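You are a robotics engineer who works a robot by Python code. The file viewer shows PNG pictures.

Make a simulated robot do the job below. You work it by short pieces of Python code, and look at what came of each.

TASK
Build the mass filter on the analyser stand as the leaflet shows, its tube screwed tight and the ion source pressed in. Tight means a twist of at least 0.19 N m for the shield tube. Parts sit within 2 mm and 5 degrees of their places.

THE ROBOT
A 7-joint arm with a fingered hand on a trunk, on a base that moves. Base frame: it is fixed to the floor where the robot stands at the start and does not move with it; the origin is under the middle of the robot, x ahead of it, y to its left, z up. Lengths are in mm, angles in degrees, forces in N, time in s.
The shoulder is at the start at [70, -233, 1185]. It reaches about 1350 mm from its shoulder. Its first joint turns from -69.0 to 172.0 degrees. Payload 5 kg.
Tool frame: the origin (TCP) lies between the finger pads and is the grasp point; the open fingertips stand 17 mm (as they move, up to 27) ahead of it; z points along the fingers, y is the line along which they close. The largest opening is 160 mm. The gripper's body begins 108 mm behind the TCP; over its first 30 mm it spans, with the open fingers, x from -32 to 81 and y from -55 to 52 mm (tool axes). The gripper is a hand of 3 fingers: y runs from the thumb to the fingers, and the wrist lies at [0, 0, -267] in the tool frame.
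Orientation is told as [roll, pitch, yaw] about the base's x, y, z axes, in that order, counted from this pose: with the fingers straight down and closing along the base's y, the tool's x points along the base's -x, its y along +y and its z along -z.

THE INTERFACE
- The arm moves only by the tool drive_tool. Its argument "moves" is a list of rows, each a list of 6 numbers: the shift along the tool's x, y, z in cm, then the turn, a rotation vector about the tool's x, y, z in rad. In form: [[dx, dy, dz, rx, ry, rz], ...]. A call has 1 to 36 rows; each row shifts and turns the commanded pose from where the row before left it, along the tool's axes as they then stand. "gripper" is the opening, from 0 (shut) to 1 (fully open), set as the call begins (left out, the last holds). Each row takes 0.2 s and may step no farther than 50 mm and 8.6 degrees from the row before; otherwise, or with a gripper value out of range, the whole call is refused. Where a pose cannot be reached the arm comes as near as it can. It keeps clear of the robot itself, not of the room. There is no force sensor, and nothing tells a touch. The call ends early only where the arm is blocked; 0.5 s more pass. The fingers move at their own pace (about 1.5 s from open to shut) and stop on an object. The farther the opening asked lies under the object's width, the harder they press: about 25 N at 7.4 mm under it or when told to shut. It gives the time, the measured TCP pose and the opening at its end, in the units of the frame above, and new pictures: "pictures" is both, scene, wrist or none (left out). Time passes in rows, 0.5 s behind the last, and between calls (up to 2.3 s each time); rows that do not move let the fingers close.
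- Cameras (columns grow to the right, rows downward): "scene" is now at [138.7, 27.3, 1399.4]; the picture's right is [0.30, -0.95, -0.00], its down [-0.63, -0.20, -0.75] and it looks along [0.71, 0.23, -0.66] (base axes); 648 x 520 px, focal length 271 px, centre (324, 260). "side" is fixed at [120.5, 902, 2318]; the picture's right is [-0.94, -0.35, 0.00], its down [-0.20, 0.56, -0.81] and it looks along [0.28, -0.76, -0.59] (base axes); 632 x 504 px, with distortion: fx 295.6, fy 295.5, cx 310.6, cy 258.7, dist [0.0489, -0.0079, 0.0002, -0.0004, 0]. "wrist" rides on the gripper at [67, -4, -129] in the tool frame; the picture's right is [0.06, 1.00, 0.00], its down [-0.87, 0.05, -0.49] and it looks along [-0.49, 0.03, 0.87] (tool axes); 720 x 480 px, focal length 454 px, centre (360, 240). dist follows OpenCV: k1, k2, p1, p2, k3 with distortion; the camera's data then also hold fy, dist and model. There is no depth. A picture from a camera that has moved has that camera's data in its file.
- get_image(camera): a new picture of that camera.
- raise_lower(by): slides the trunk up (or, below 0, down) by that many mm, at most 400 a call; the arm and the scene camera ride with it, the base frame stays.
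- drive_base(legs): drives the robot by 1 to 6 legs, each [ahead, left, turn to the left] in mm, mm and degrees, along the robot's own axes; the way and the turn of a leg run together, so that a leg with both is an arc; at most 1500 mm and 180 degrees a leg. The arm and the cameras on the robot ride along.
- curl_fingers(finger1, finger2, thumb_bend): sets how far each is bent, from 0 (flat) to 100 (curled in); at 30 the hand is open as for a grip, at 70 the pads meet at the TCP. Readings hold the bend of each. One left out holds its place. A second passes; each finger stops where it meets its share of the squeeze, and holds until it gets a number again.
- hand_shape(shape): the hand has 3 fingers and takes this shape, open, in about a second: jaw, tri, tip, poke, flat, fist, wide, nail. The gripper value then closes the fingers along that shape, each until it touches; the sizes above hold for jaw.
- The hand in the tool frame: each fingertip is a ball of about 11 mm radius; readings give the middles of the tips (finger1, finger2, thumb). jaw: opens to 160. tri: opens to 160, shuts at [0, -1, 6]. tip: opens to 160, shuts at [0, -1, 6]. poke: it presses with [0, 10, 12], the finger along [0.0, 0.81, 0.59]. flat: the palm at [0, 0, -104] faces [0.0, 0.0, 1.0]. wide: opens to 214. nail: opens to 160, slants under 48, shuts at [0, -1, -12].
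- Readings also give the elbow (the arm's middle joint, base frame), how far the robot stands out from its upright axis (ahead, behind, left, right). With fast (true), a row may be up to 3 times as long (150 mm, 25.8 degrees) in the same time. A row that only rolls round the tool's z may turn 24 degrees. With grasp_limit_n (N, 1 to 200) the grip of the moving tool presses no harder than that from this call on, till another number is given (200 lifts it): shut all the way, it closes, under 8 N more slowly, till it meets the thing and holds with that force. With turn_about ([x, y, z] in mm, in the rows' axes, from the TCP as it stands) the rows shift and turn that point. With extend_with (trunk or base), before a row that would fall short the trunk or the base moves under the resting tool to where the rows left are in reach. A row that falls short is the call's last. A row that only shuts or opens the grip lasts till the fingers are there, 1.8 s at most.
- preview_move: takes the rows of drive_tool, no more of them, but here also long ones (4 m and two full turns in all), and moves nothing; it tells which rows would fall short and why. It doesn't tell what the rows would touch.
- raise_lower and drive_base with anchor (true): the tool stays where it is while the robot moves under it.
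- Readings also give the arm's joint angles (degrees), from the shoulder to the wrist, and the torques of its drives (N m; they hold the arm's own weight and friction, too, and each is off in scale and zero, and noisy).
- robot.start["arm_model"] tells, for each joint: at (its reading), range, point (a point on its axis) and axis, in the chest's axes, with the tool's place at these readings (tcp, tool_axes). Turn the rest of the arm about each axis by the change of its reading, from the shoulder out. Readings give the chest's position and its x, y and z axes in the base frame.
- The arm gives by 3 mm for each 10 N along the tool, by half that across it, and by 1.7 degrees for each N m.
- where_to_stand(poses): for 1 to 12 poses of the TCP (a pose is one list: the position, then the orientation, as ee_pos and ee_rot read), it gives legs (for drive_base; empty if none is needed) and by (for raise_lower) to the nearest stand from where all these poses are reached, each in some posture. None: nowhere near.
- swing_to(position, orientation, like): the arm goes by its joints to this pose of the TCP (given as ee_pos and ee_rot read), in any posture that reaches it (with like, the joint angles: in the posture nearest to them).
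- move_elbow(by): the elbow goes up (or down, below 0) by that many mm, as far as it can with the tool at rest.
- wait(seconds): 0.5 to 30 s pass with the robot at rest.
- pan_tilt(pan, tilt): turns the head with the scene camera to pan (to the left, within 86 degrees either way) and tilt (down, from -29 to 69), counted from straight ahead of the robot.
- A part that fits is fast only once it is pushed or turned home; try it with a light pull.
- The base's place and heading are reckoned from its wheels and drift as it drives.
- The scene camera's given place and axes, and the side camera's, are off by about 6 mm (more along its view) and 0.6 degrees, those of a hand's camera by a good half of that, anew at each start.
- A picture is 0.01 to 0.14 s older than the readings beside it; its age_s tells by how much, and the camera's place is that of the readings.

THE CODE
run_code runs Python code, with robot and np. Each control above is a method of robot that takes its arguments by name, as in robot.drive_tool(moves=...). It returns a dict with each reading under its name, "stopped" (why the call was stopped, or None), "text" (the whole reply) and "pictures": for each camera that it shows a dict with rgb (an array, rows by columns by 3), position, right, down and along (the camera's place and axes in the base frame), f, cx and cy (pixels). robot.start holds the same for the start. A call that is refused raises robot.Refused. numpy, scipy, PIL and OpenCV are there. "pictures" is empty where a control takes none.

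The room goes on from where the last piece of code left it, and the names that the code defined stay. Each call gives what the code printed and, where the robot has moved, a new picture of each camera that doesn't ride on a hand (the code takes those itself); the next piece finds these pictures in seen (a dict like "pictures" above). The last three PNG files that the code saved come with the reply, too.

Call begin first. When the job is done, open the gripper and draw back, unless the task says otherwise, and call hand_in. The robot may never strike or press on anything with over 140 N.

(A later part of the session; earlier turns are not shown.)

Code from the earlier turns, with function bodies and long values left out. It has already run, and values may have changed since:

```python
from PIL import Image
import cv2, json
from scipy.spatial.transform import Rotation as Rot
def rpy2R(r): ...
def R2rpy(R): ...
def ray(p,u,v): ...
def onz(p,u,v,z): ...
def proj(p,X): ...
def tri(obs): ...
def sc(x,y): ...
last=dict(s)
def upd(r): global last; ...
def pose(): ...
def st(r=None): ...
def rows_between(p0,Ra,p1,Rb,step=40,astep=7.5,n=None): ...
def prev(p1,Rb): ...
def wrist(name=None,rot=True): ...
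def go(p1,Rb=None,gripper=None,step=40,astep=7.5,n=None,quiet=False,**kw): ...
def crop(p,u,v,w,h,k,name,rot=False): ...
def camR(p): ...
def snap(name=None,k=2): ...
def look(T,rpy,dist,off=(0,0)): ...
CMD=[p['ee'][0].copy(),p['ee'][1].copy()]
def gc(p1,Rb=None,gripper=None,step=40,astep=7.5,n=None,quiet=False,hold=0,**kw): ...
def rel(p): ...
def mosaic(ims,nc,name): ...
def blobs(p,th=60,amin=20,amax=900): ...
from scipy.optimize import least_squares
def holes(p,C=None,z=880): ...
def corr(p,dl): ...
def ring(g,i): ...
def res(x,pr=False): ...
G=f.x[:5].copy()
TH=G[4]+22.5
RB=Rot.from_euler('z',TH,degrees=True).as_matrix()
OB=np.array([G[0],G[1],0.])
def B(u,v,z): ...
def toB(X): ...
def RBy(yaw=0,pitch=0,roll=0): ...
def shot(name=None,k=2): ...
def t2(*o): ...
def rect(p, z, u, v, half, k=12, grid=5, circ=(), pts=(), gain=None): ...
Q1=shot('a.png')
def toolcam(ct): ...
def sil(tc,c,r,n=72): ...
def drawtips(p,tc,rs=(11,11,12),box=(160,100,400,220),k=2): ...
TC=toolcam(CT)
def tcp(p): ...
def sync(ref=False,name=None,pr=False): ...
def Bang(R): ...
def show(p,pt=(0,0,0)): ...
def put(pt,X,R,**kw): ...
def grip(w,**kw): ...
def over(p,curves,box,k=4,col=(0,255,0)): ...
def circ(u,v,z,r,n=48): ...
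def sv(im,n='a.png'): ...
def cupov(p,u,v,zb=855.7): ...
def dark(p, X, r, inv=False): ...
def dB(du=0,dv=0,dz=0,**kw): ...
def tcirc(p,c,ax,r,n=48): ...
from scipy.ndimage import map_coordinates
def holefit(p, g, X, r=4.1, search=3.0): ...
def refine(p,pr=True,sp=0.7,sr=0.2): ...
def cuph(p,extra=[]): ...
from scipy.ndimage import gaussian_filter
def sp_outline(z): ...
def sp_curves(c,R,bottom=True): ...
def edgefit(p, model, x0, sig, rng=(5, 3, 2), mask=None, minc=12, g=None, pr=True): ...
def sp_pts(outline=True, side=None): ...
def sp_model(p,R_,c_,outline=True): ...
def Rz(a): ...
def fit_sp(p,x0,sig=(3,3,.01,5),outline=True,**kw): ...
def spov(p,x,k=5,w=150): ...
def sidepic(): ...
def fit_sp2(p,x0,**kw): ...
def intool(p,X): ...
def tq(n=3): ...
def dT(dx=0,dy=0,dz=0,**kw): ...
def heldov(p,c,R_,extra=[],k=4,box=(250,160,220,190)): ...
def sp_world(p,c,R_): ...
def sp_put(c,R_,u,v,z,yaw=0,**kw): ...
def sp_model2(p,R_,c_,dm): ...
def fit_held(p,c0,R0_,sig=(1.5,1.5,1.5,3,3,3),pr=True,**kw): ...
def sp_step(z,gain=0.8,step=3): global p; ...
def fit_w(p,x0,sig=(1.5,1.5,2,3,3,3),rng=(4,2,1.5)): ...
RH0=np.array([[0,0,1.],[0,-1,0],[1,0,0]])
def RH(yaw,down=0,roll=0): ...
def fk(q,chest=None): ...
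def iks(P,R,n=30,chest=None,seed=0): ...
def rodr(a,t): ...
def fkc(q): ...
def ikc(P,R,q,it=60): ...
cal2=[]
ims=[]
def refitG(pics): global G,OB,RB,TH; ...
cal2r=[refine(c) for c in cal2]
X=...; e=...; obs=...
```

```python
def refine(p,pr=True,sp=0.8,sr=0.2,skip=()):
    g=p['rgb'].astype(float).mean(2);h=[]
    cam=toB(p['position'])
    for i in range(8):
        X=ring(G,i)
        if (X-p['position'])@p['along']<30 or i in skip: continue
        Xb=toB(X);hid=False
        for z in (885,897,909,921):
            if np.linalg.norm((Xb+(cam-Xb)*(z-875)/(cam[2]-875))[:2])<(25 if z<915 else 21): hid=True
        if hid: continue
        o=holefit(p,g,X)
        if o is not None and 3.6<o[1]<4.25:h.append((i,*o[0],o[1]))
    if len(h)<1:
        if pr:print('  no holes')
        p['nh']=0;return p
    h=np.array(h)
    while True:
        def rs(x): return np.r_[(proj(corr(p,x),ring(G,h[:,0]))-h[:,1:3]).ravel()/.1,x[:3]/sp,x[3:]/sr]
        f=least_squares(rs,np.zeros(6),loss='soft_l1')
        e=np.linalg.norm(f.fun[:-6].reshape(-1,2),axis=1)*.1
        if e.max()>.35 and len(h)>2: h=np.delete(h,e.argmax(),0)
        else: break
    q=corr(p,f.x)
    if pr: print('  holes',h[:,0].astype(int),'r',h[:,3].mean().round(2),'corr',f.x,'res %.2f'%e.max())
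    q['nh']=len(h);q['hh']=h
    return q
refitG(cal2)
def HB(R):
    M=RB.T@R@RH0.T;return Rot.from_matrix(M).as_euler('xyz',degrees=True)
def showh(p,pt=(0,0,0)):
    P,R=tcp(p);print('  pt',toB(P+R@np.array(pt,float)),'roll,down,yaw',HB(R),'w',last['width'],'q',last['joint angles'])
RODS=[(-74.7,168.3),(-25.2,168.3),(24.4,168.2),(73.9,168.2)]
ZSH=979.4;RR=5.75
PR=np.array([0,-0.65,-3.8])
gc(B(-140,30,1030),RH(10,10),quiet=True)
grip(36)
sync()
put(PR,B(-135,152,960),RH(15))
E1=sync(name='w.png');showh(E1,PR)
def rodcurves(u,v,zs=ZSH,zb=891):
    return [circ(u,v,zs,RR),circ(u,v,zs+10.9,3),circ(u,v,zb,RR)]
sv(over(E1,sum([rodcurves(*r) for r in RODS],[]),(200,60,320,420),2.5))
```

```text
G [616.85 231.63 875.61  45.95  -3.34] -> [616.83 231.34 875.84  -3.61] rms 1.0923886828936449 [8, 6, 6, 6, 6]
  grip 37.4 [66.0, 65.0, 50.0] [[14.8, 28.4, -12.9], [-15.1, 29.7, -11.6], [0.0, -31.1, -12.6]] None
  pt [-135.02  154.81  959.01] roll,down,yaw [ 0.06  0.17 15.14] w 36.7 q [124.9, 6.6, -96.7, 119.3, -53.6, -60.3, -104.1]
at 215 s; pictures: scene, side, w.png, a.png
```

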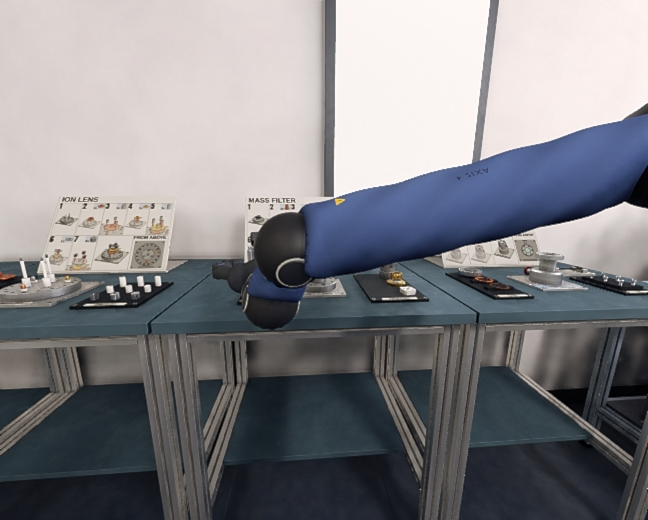

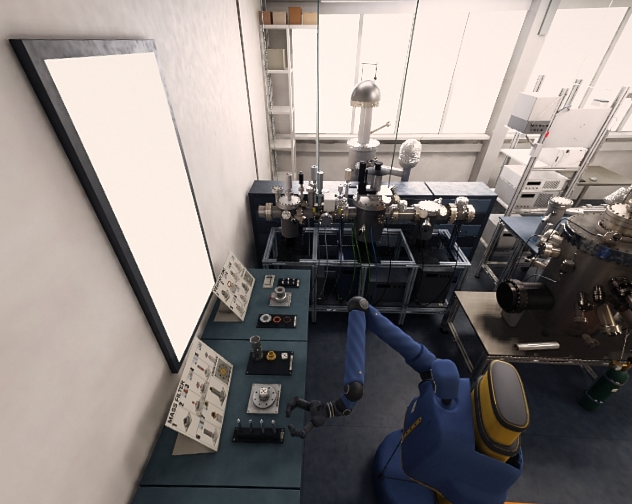

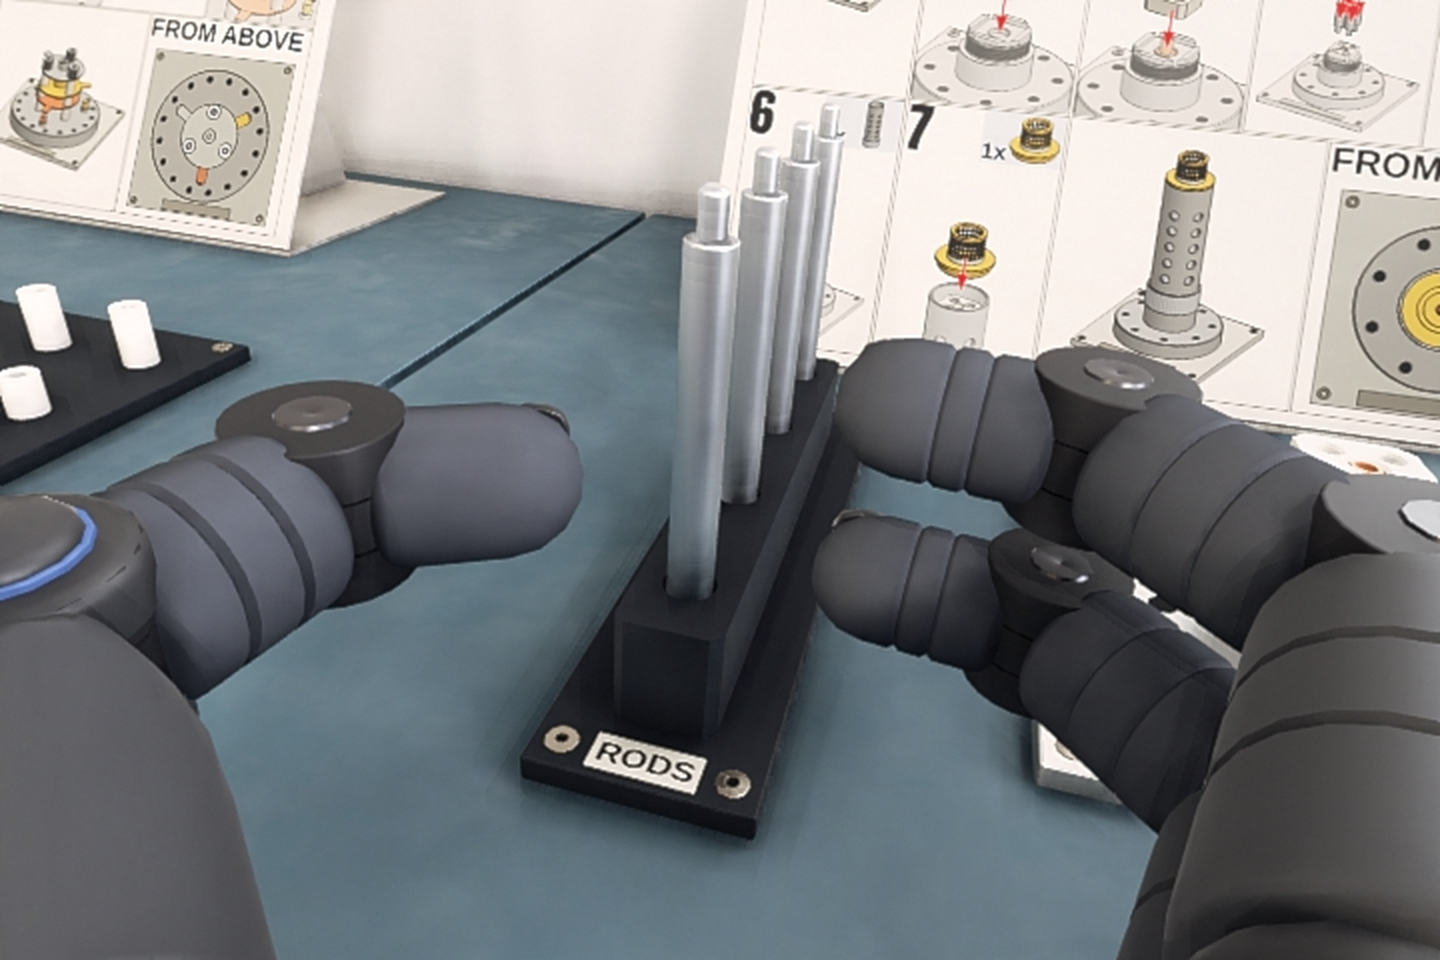

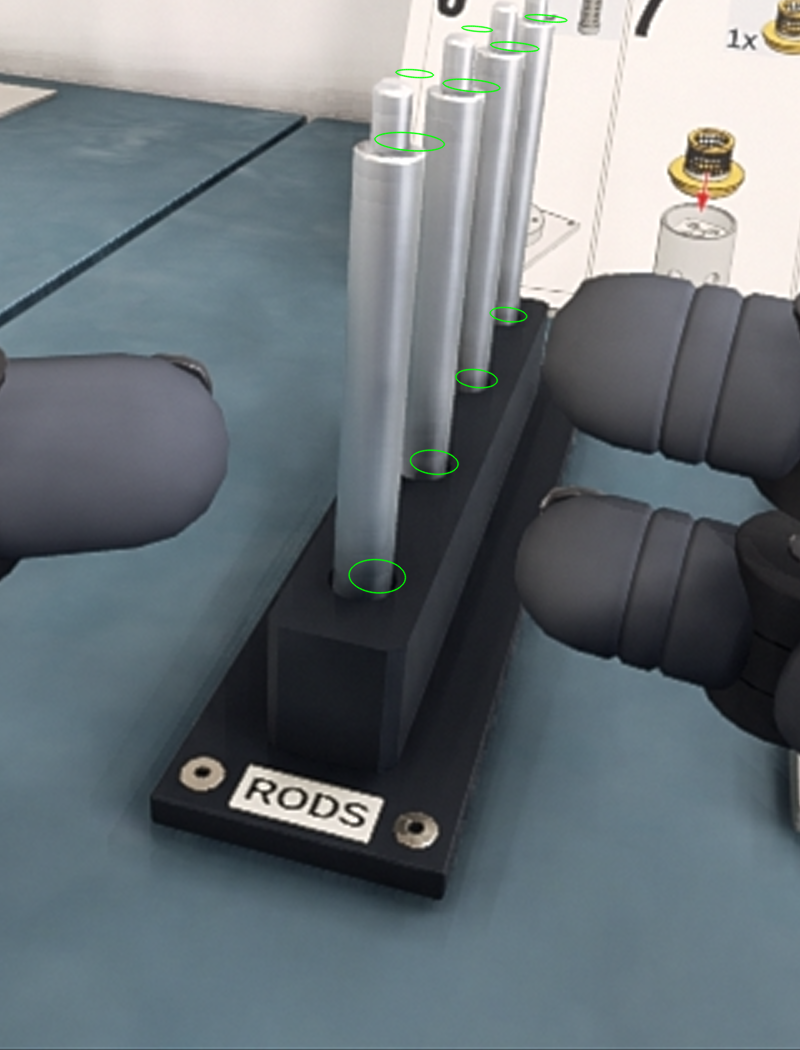

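```python
def rod_pts(cam,S,ax,segs,arcs,n=40):
    # S: top shoulder centre, ax: unit axis (up). segs: (s0,s1,radius), arcs: (s,radius,near?) ; s measured along ax from S
    d=S-cam;d=d-ax*(d@ax);L=np.linalg.norm(d);d/=L;l=np.cross(ax,d)
    X=[];T=[]
    for s0,s1,r,m in segs:
        for sg in (1,-1):
            o=sg*l*r*np.sqrt(1-r*r/L/L)-d*r*r/L
            for s_ in np.linspace(s0,s1,m): X.append(S+o+ax*s_);T.append(ax*sg)
    for s_,r,near in arcs:
        for t in np.linspace(-.9,.9,9):
            e=(-d if near else d);X.append(S+ax*s_+r*(e*np.cos(t)+l*np.sin(t)));T.append(-e*np.sin(t)+l*np.cos(t))
    return np.array(X),np.array(T),np.zeros(len(X))
def fit_rod(p,x0,sig=(3,3,2,1,1,.001),zb=-84,**kw):
    def model(y):
        ax=RB@np.array([np.radians(y[3]),np.radians(y[4]),1]);ax/=np.linalg.norm(ax)
        return rod_pts(p['position'],B(*y[:3]),ax,[(zb,-2,y[5],40),(3,9,3,4)],[(0,y[5],True)])
    kw.setdefault('rng',(4,2,1.5))
    y=edgefit(p,model,x0,sig,minc=8,**kw);return y,model(y)[0]
def dots(p,X,box,k):
    im=over(p,[],box,k);q=(proj(p,X)-[int(box[0]),int(box[1])]+.5)*k-.5
    for a in q: cv2.circle(im,(int(a[0]*16),int(a[1]*16)),18,(255,0,0),-1,cv2.LINE_AA,4)
    return im
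for nm,pp,x0 in [('Q1',Q1,None)]: pass
y,X=fit_rod(E1,[-75.5,171.3,977.8,0,0,5.75],sig=(.3,3,2,.3,1,.5))
i1=dots(E1,X,(290,60,140,300),3)
tgt=np.array([y[0],y[1],944.])
def fw(yaw): return np.array([np.cos(np.radians(yaw)),np.sin(np.radians(yaw)),0])
put(PR,B(*(tgt-25*fw(15))),RH(15),step=15)
E2=sync();showh(E2,PR)
i2=dots(E2,X,(290,30,140,360),2.5)
mosaic([i1[:900,:350],i2[:900,:350]],2,'a.png')
```

```text
fit [-75.53 171.33 978.14   0.01   0.15   5.99] n 83 / 97 mad 0.17
  pt [-99.6  161.64 944.59] roll,down,yaw [-0.04 -0.28 15.05] w 36.7 q [123.6, 5.8, -100.2, 115.6, -43.8, -60.9, -112.3]
at 216 s; pictures: scene, side, a.png
```

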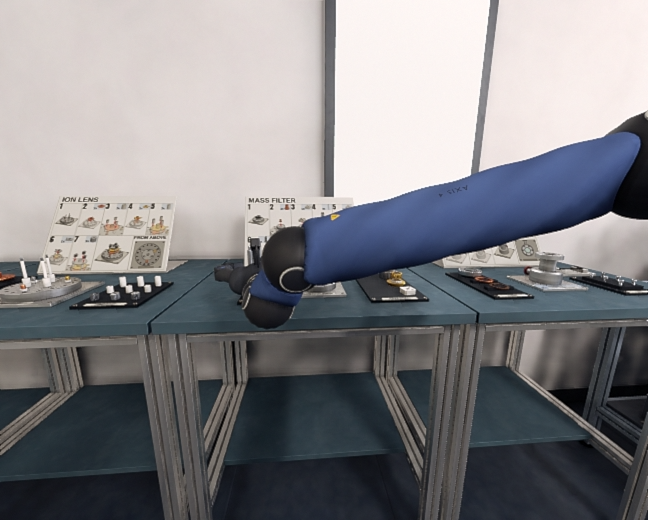

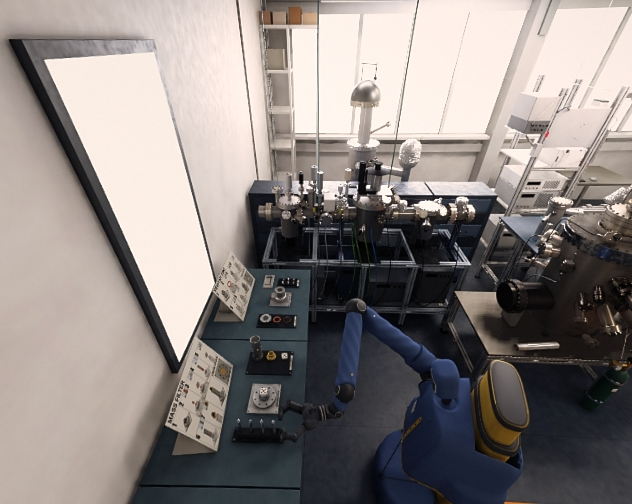

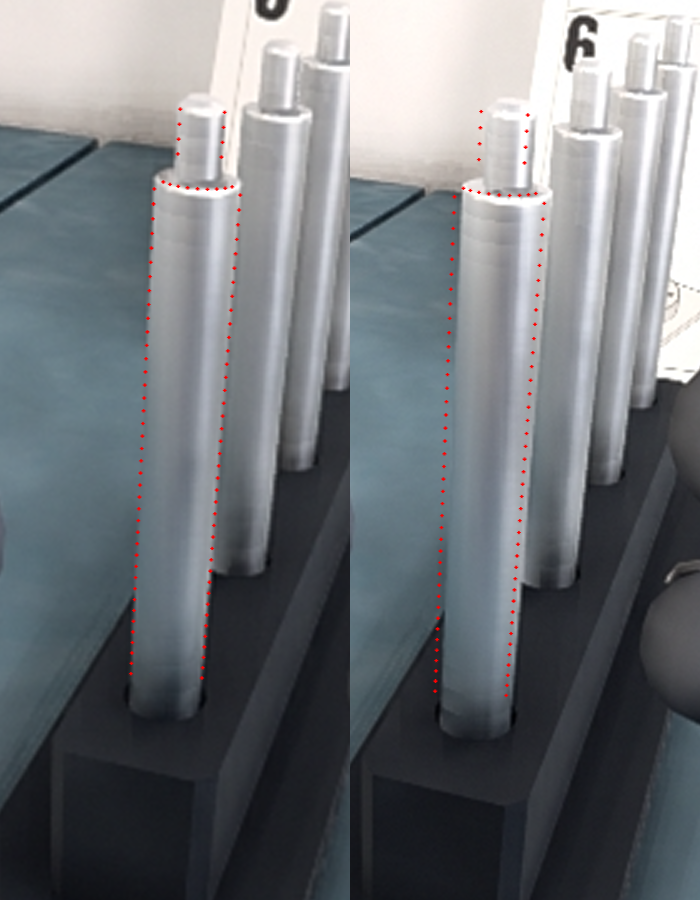

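```python
RR=6.0
def fit_rod(p,x0,sig=(3,3,2,1,1,.001),zb=-84,rim=True,segs=None,**kw):
    def model(y):
        ax=RB@np.array([np.radians(y[3]),np.radians(y[4]),1]);ax/=np.linalg.norm(ax)
        return rod_pts(p['position'],B(*y[:3]),ax,segs or [(zb,-2,y[5],40),(3,9,3,4)],[(0,y[5],True)]+([(-88.4,6.9,True)] if rim else []))
    kw.setdefault('rng',(4,2,1.5))
    y=edgefit(p,model,x0,sig,minc=8,**kw);return y,model(y)[0]
ims=[]
for pp in (E1,E2):
  for rim in (False,True):
    y,X=fit_rod(pp,[-75.5,170.7,978.3,0,0,6.0],sig=(3,3,2,.3,1,.001),rim=rim);print('in tool',intool(pp,B(y[0],y[1],944)))
  ims.append(dots(pp,X,(290,30,140,360),2.5))
mosaic(ims,2,'a.png')
```

```text
fit [-75.69 171.29 978.19  -0.02   0.14   6.  ] n 82 / 97 mad 0.18
in tool [-14.83  -1.05  57.81]
  fit [-75.65 171.29 978.18  -0.02   0.13   6.  ] n 88 / 106 mad 0.17
in tool [-14.83  -1.04  57.85]
  fit [-74.77 170.45 977.81  -0.03   0.15   6.  ] n 79 / 97 mad 0.11
in tool [-0.72 -2.72 22.45]
  fit [-74.95 170.4  977.84   0.04   0.16   6.  ] n 85 / 106 mad 0.13
in tool [-0.72 -2.72 22.27]
at 216 s; pictures: a.png
```

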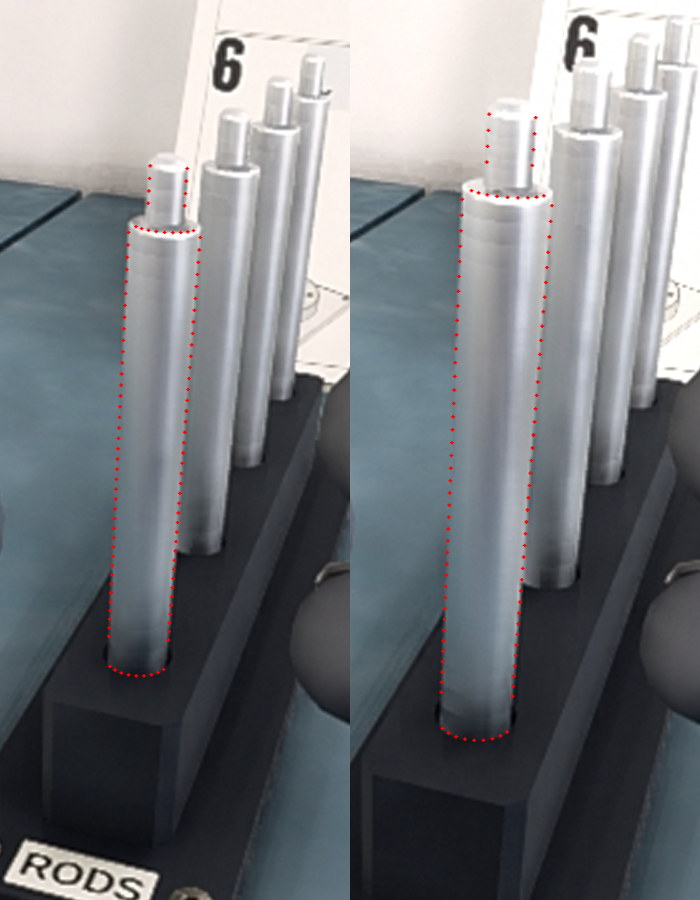

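```python
PR=np.array([0,-0.65,-4.8])
def rod_center(yaw,y,tol=0.7,nmax=4,zg=944):
    for i in range(nmax):
        p=sync()
        best=None
        for dl in (0,-2,2):
            y0=np.array(y);y0[:2]+=dl*fw(yaw+90)[:2];y0[3:]=[0,0,6]
            yy,X=fit_rod(p,y0,sig=(3,3,2,.3,1,.001),pr=False)
            g=gaussian_filter(p['rgb'].astype(float).mean(2),.7);gy,gx=np.gradient(g);q=proj(p,X[:80])
            s_=np.minimum(np.abs(map_coordinates(gx,[q[:,1],q[:,0]],order=1)),12).mean()
            if best is None or s_>best[0]:best=(s_,yy,X)
        _,y,X=best
        e=intool(p,B(y[0],y[1],zg))-PR;print(y,'err',e,'ang',HB(tcp(p)[1]))
        if abs(e[1])<tol and abs(e[2])<tol*1.3 and abs(e[0])<2: break
        if i<nmax-1: dT(*(e*(1 if np.linalg.norm(e)>4 else .8)),step=10)
    return p,y,X
p,y,X=rod_center(15,y)
sv(dots(p,X,(240,10,240,420),2.5))
```

```text
[-74.99 170.38 977.84   0.01   0.14   6.  ] err [-0.72 -2.05 27.03] ang [-0.04 -0.28 15.05]
[-74.09 171.03 977.6    0.04   0.16   6.  ] err [0.38 0.62 0.16] ang [-0.03 -0.2  15.03]
at 218 s; pictures: scene, side, a.png
```

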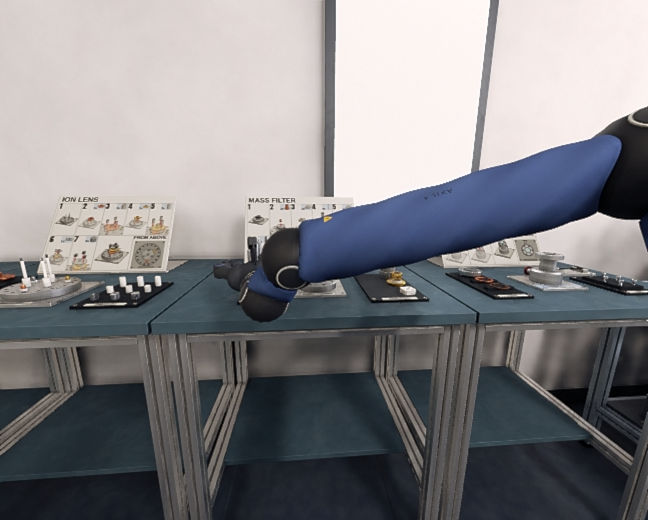

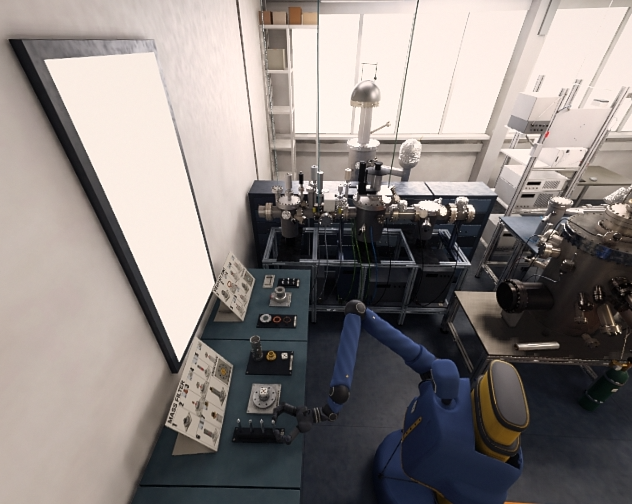

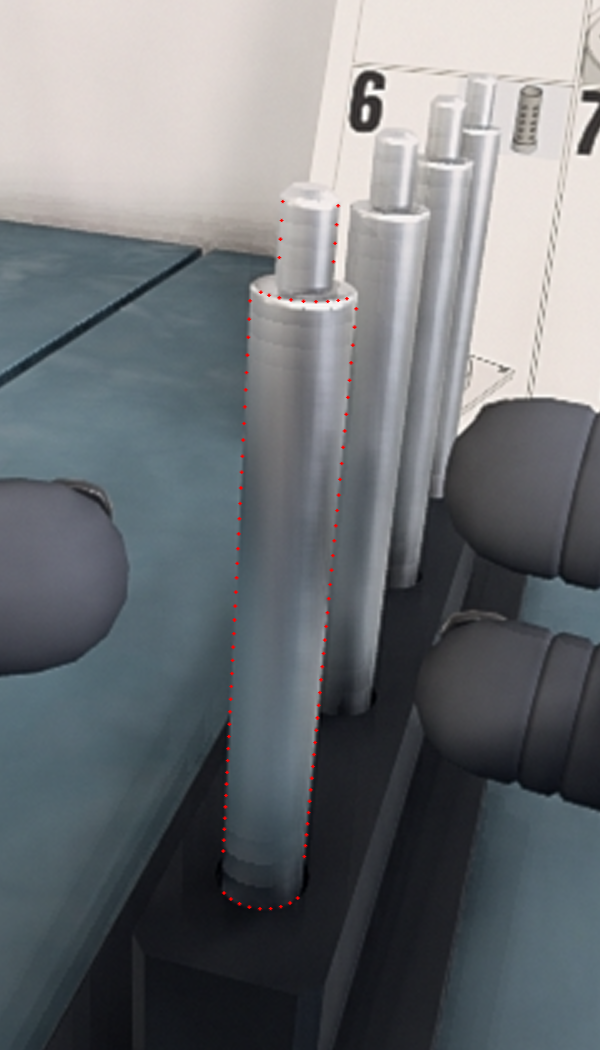

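```python
y_pre=y.copy();p_pre=p
grip(16,grasp_limit_n=10)
grip(0,grasp_limit_n=10)
upd(robot.wait(seconds=1));print(last['width'],last['fingertips'])
p=shot('w.png')
y,X=fit_rod(p,y,sig=(3,3,2,1.5,1.5,.001),segs=[(-84,-64,6,20),(-8,-2,6,8),(3,9,3,6)]);print(intool(p,B(*y[:3])),intool(p_pre,B(*y_pre[:3])))
sv(dots(p,X,(240,10,240,420),2.5))
```

```text
grip 17.2 [71.0, 72.0, 56.0] [[14.6, 17.4, -11.9], [-14.9, 17.7, -12.1], [0.6, -20.0, -13.5]] None
  grip 3.0 [74.0, 74.0, 60.0] [[14.4, 11.7, -10.8], [-15.3, 11.5, -11.5], [0.3, -15.2, -12.9]] None
2.7 [[14.4, 11.7, -10.8], [-15.3, 11.5, -11.5], [0.3, -15.2, -12.9]]
  fit [-73.93 172.01 978.07  -0.19   0.12   6.  ] n 51 / 86 mad 0.30
[34.55 -1.05 -4.17] [33.98 -0.01 -4.52]
at 221 s; pictures: scene, side, w.png, a.png
```

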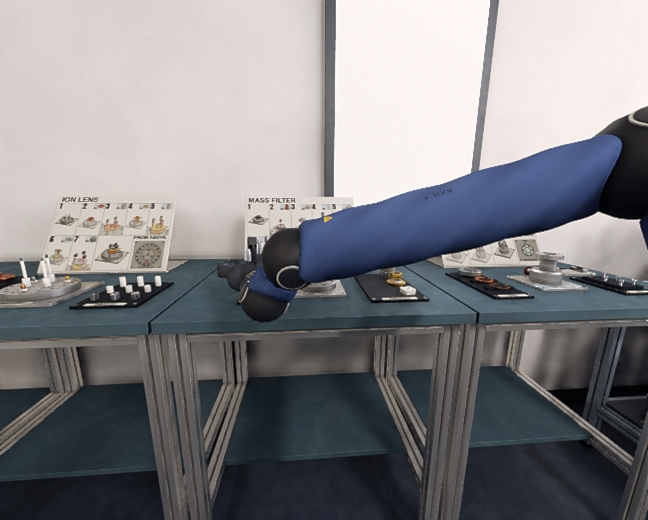

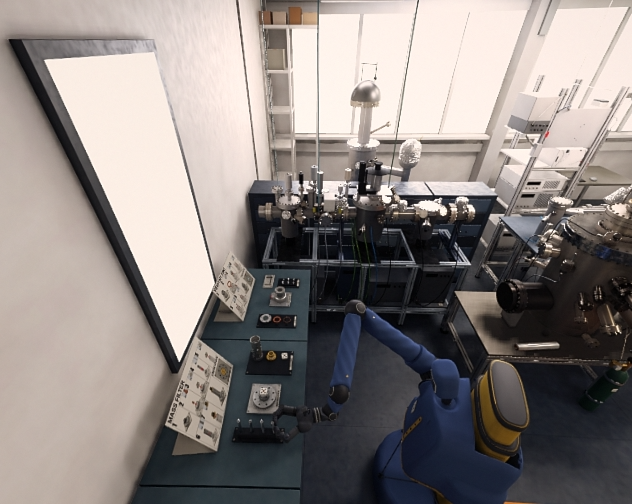

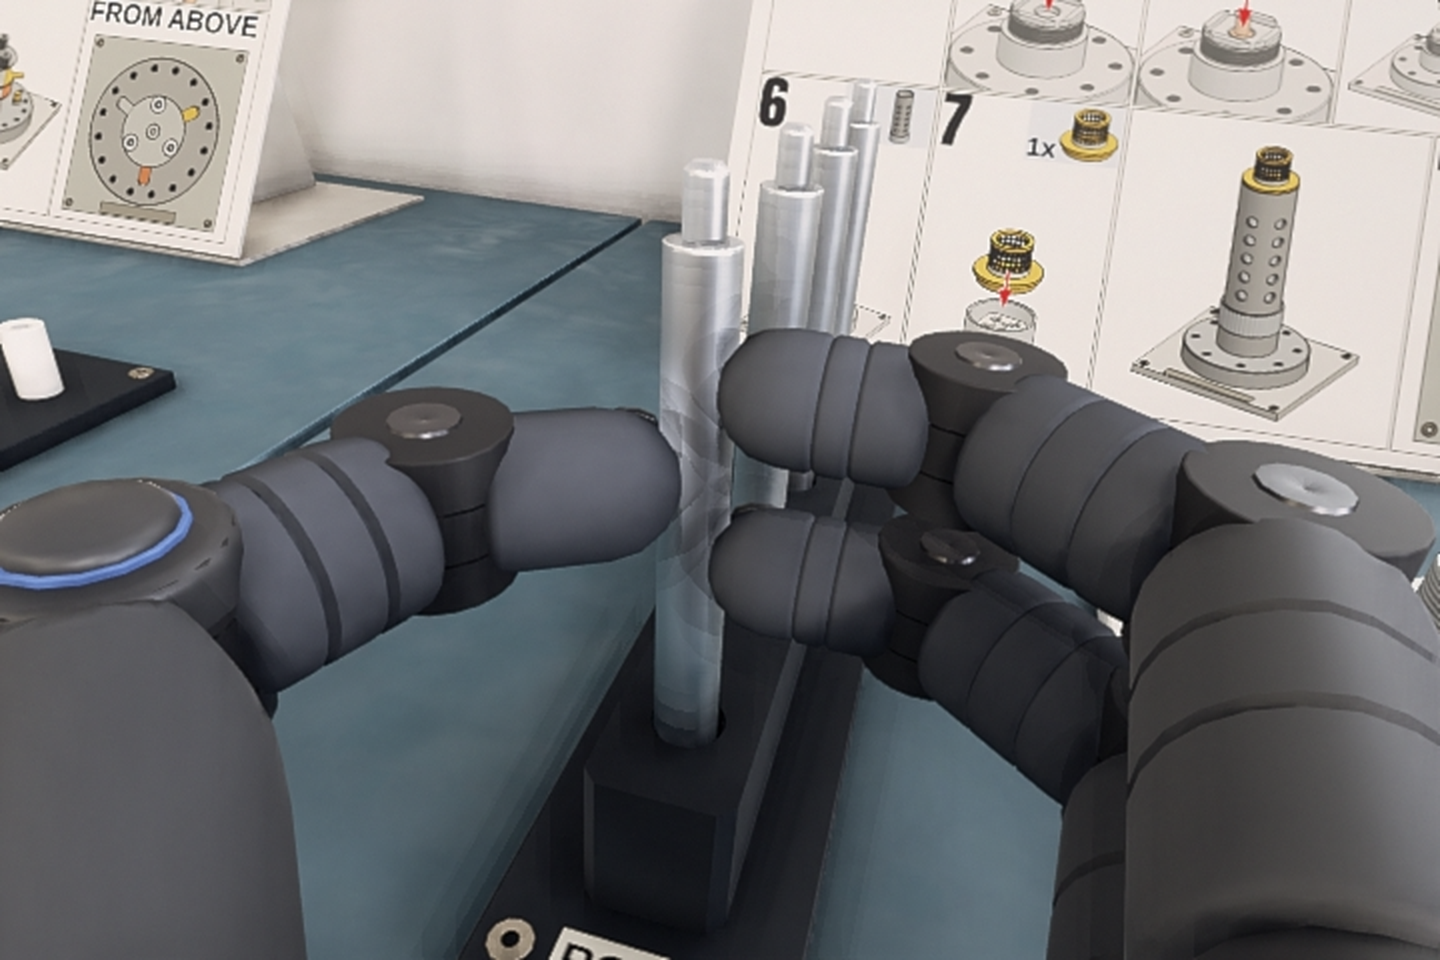

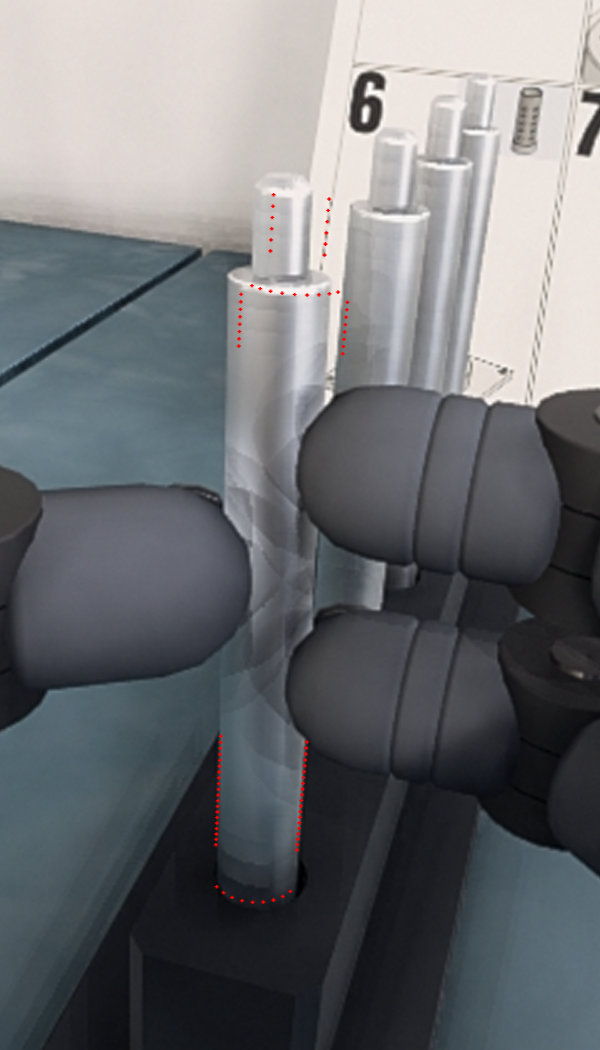

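```python
dT(0,1.8,-0.8)
dB(0,0,12,step=4)
p=shot();print(last['width'],last['joint torques'])
dB(0,0,45,step=8)
E3=shot('w.png');print(last['width'],last['fingertips'],last['joint torques'])
mosaic([over(p,[],(280,50,150,420),2.5),over(E3,[],(280,50,150,420),2.5)],2,'a.png')
```

```text
2.6 [44.13, 6.88, 18.99, -9.5, 1.41, -1.53, 0.26]
2.7 [[14.4, 11.7, -10.8], [-14.9, 11.9, -12.3], [0.3, -15.2, -12.9]] [42.33, 6.97, 18.69, -10.34, 1.39, -1.85, 0.37]
at 224 s; pictures: scene, side, w.png, a.png
```

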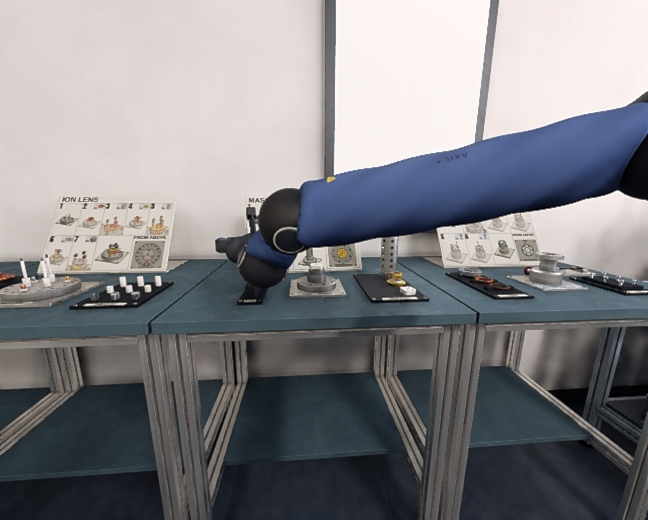

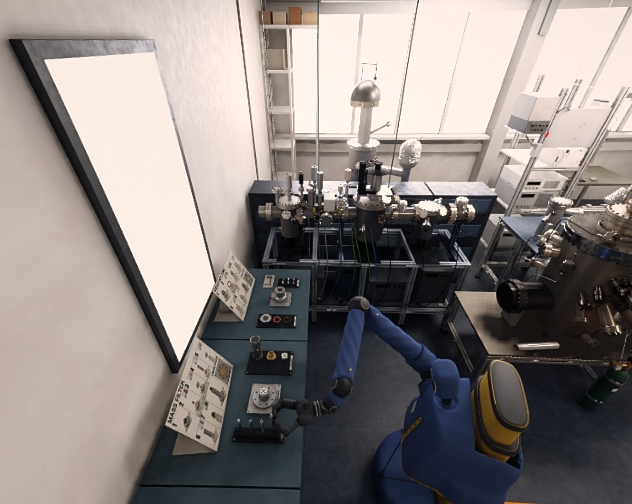

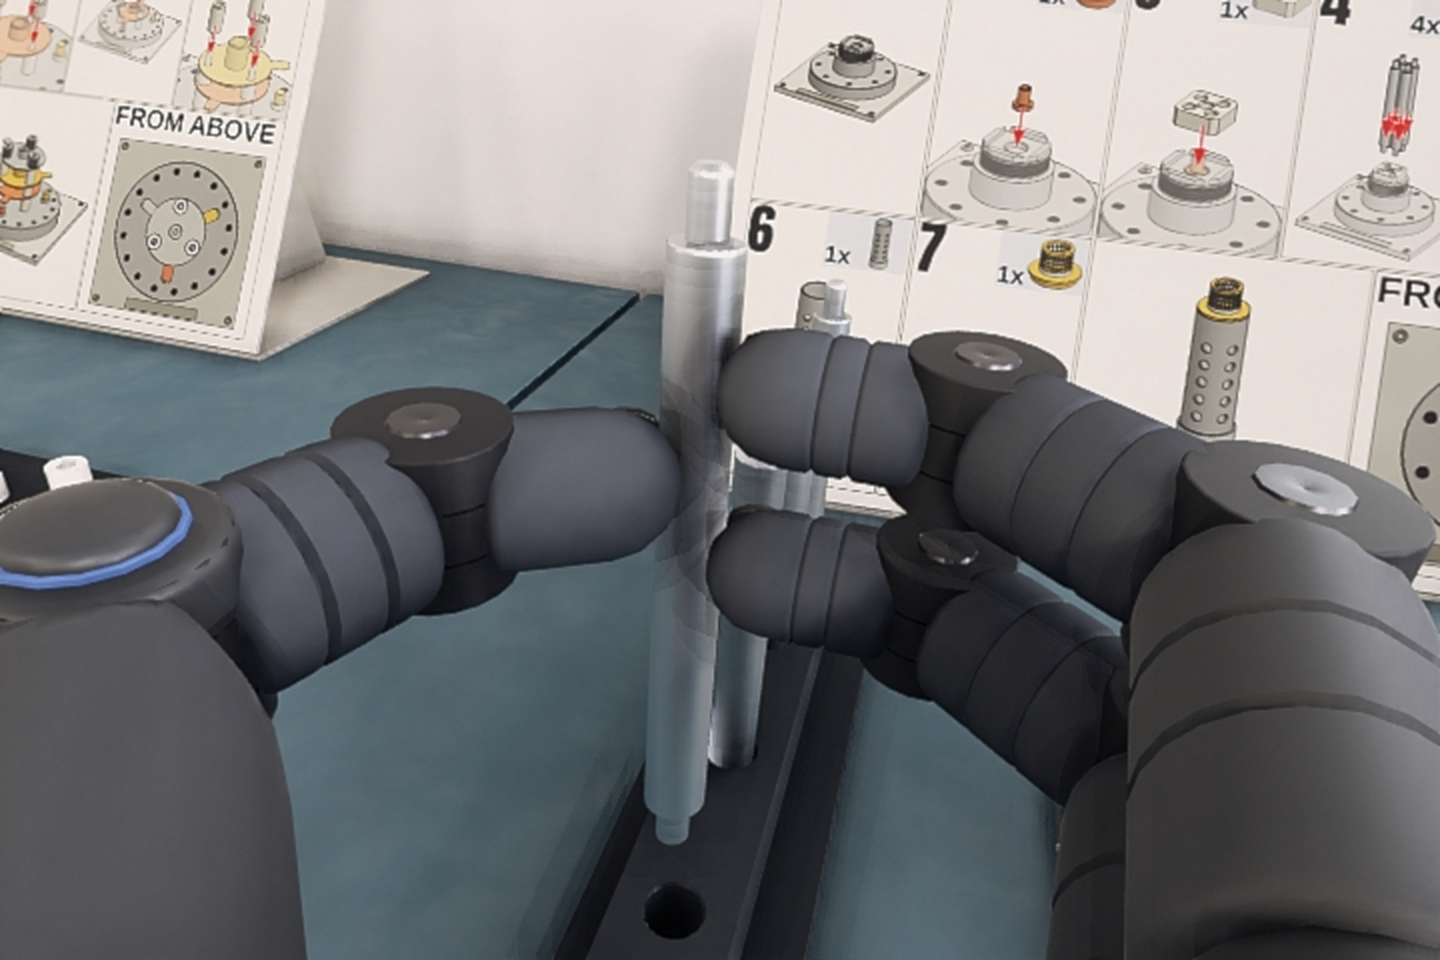

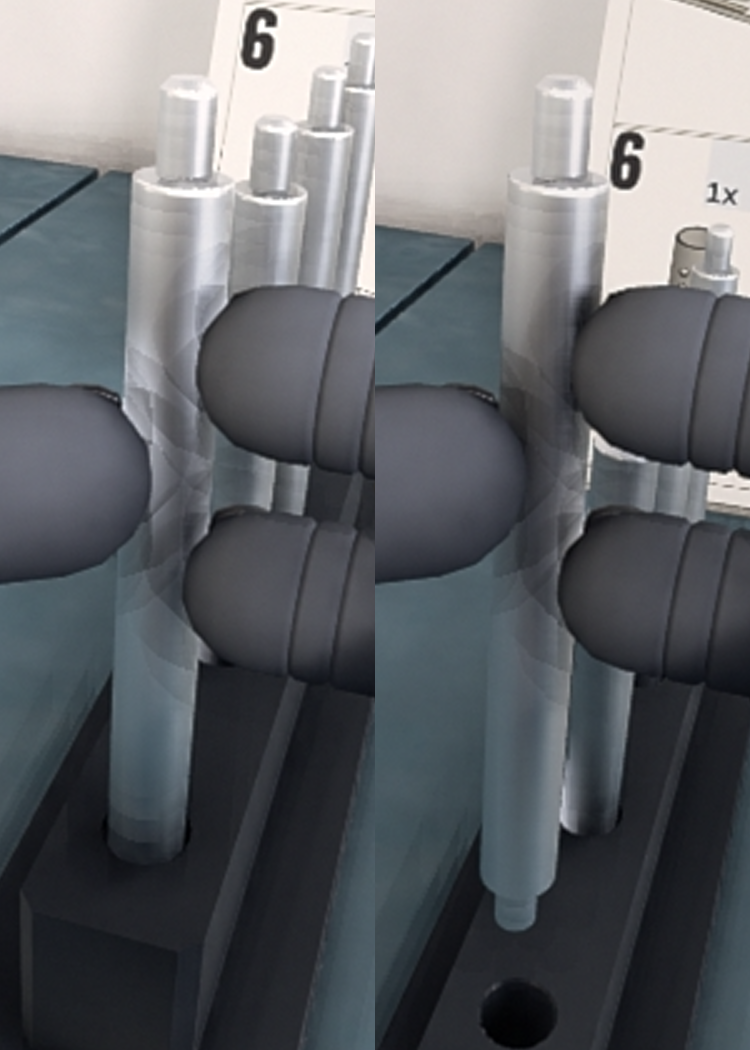

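```python
def held_model(y):
    ax=np.array([1,np.radians(y[3]),np.radians(y[4])]);ax/=np.linalg.norm(ax);L=y[5]
    X,T,S=rod_pts(TC['position'],np.array(y[:3]),ax,[(-12,-1.5,6,12),(2.5,9,3,7),(-L+1,-66,6,30),(-L-8.5,-L-5.5,3,3)],[(0,6,True),(-L,6,True),(-L-9.7,3,True)])
    X2,T2_,S2=rod_pts(TC['position'],np.array(y[:3]),ax,[(-26,-13,6,10)],[])
    k=X2[:,1]<y[1]
    return np.r_[X,X2[k]],np.r_[T,T2_[k]],np.r_[S,S2[k]]
def fit_hrod(p,y0,sig=(2,2,1.5,1.5,1.5,.001),multi=False,pr=True,rng=(3,2,1.5)):
    q=dict(p);q.update(TC);y0=np.array(y0,float)
    if multi:
        g=gaussian_filter(p['rgb'].astype(float).mean(2),.8);gy,gx=np.gradient(g);gx=np.minimum(np.abs(gx),6);gy=np.minimum(np.abs(gy),6);best=None
        for dy in np.arange(-3,3.1,.25):
            for dt in np.arange(-3,3.1,.25):
                X,T,S=held_model(y0+[0,dy,0,dt,0,0]);u=proj(q,X[np.abs(T[:,0])>.9]);s_=map_coordinates(gx,[u[:,1],u[:,0]],order=1).mean()
                if best is None or s_>best[0]:best=(s_,dy,dt)
        y0=y0+[0,best[1],0,best[2],0,0];best=None
        for dx in np.arange(-3,3.1,.25):
            X,T,S=held_model(y0+[dx,0,0,0,0,0]);u=proj(q,X[np.abs(T[:,0])<.1]);s_=map_coordinates(gy,[u[:,1],u[:,0]],order=1).mean()
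            if best is None or s_>best[0]:best=(s_,dx)
        y0[0]+=best[1]
    return edgefit(q,held_model,y0,sig,minc=7,rng=rng,pr=pr)
def hdots(p,y,box=(280,50,150,420),k=2.5):
    q=dict(p);q.update(TC);return dots(q,held_model(y)[0],box,k)
yh=fit_hrod(E3,[35,-2.2,-3.5,0,0,108],sig=(2,2,1.5,1.5,1.5,4),multi=True,rng=(5,3,2,1.5))
mosaic([hdots(E3,yh,(300,60,110,130),6),hdots(E3,yh,(290,320,110,130),6)],2,'a.png')
```

```text
fit [ 33.32  -2.3    1.36  -0.26   3.67 108.12] n 117 / 141 mad 0.23
at 224 s; pictures: a.png
```

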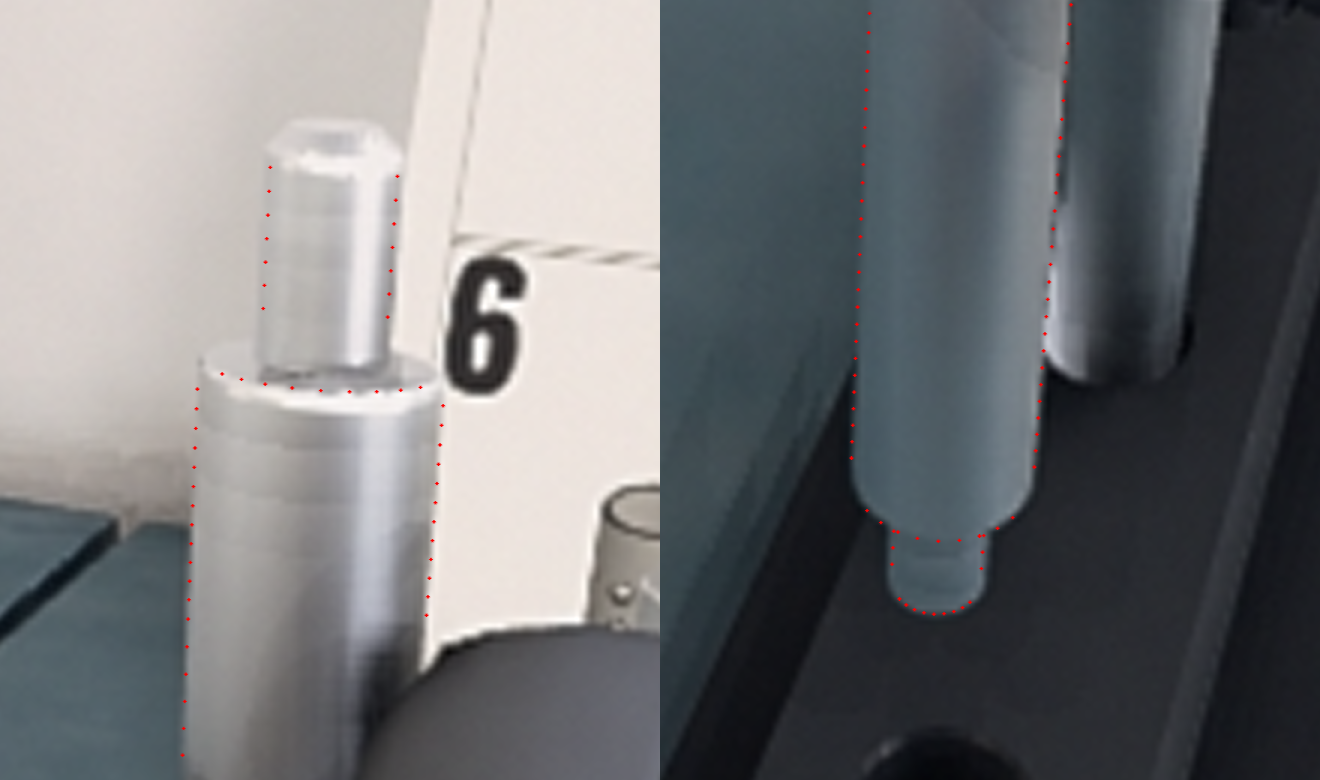

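```python
dB(0,0,60,step=20)
gc(B(-200,120,1080),RH(30),quiet=True)
r=prev(B(-350,120,1100),RH(70))
print(toB(seen['scene']['position']))
```

```text
every row is in reach
fingertips at the last pose, as now bent (base frame): [[255.0, 220.0, 1118.0], [256.0, 220.0, 1088.0], [229.0, 219.0, 1103.0]]
[-758.3    40.96 1098.66]
at 227 s; pictures: scene, side
```

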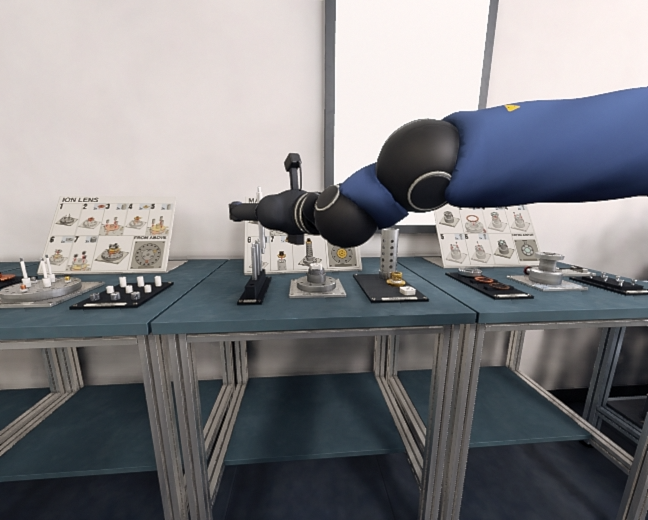

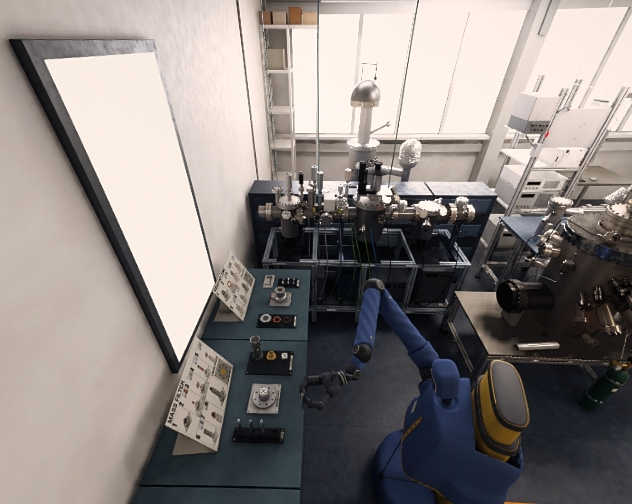

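```python
gc(B(-400,140,1000),RH(65))
E4=sync()
yh4=fit_hrod(E4,yh,sig=(2,2,1.5,1.5,1.5,.001))
q=robot.get_image(camera='scene')['pictures']['scene']
P,R=tcp(E4)
def hline(y,P,R):
    ax=np.array([1,np.radians(y[3]),np.radians(y[4])]);ax/=np.linalg.norm(ax)
    return np.array([y[:3]+ax*11,y[:3]-ax*(y[5]+11)])@R.T+P
c=proj(q,P)
a1=over(q,[hline(yh,P,R)],(c[0]-50,c[1]-55,100,140),7)
Image.fromarray(q['rgb']).resize((1296,1040),Image.LANCZOS).save('b.png')
sv(a1)
```

```text
t 229.1 pos [190.8, 233.5, 1002.7] rot [-44.5, 89.7, -140.7] w 2.2 stop None 
  q [115.2, 37.4, -88.2, 140.2, -4.9, -18.4, -152.5] tq [36.03, -5.12, 17.43, -9.25, 3.39, -0.83, 0.39] bend [74.0, 74.0, 60.0]
  fit [ 33.46  -2.21   0.13  -0.33   1.95 108.12] n 132 / 141 mad 0.17
at 229 s; pictures: scene, side, b.png, a.png
```

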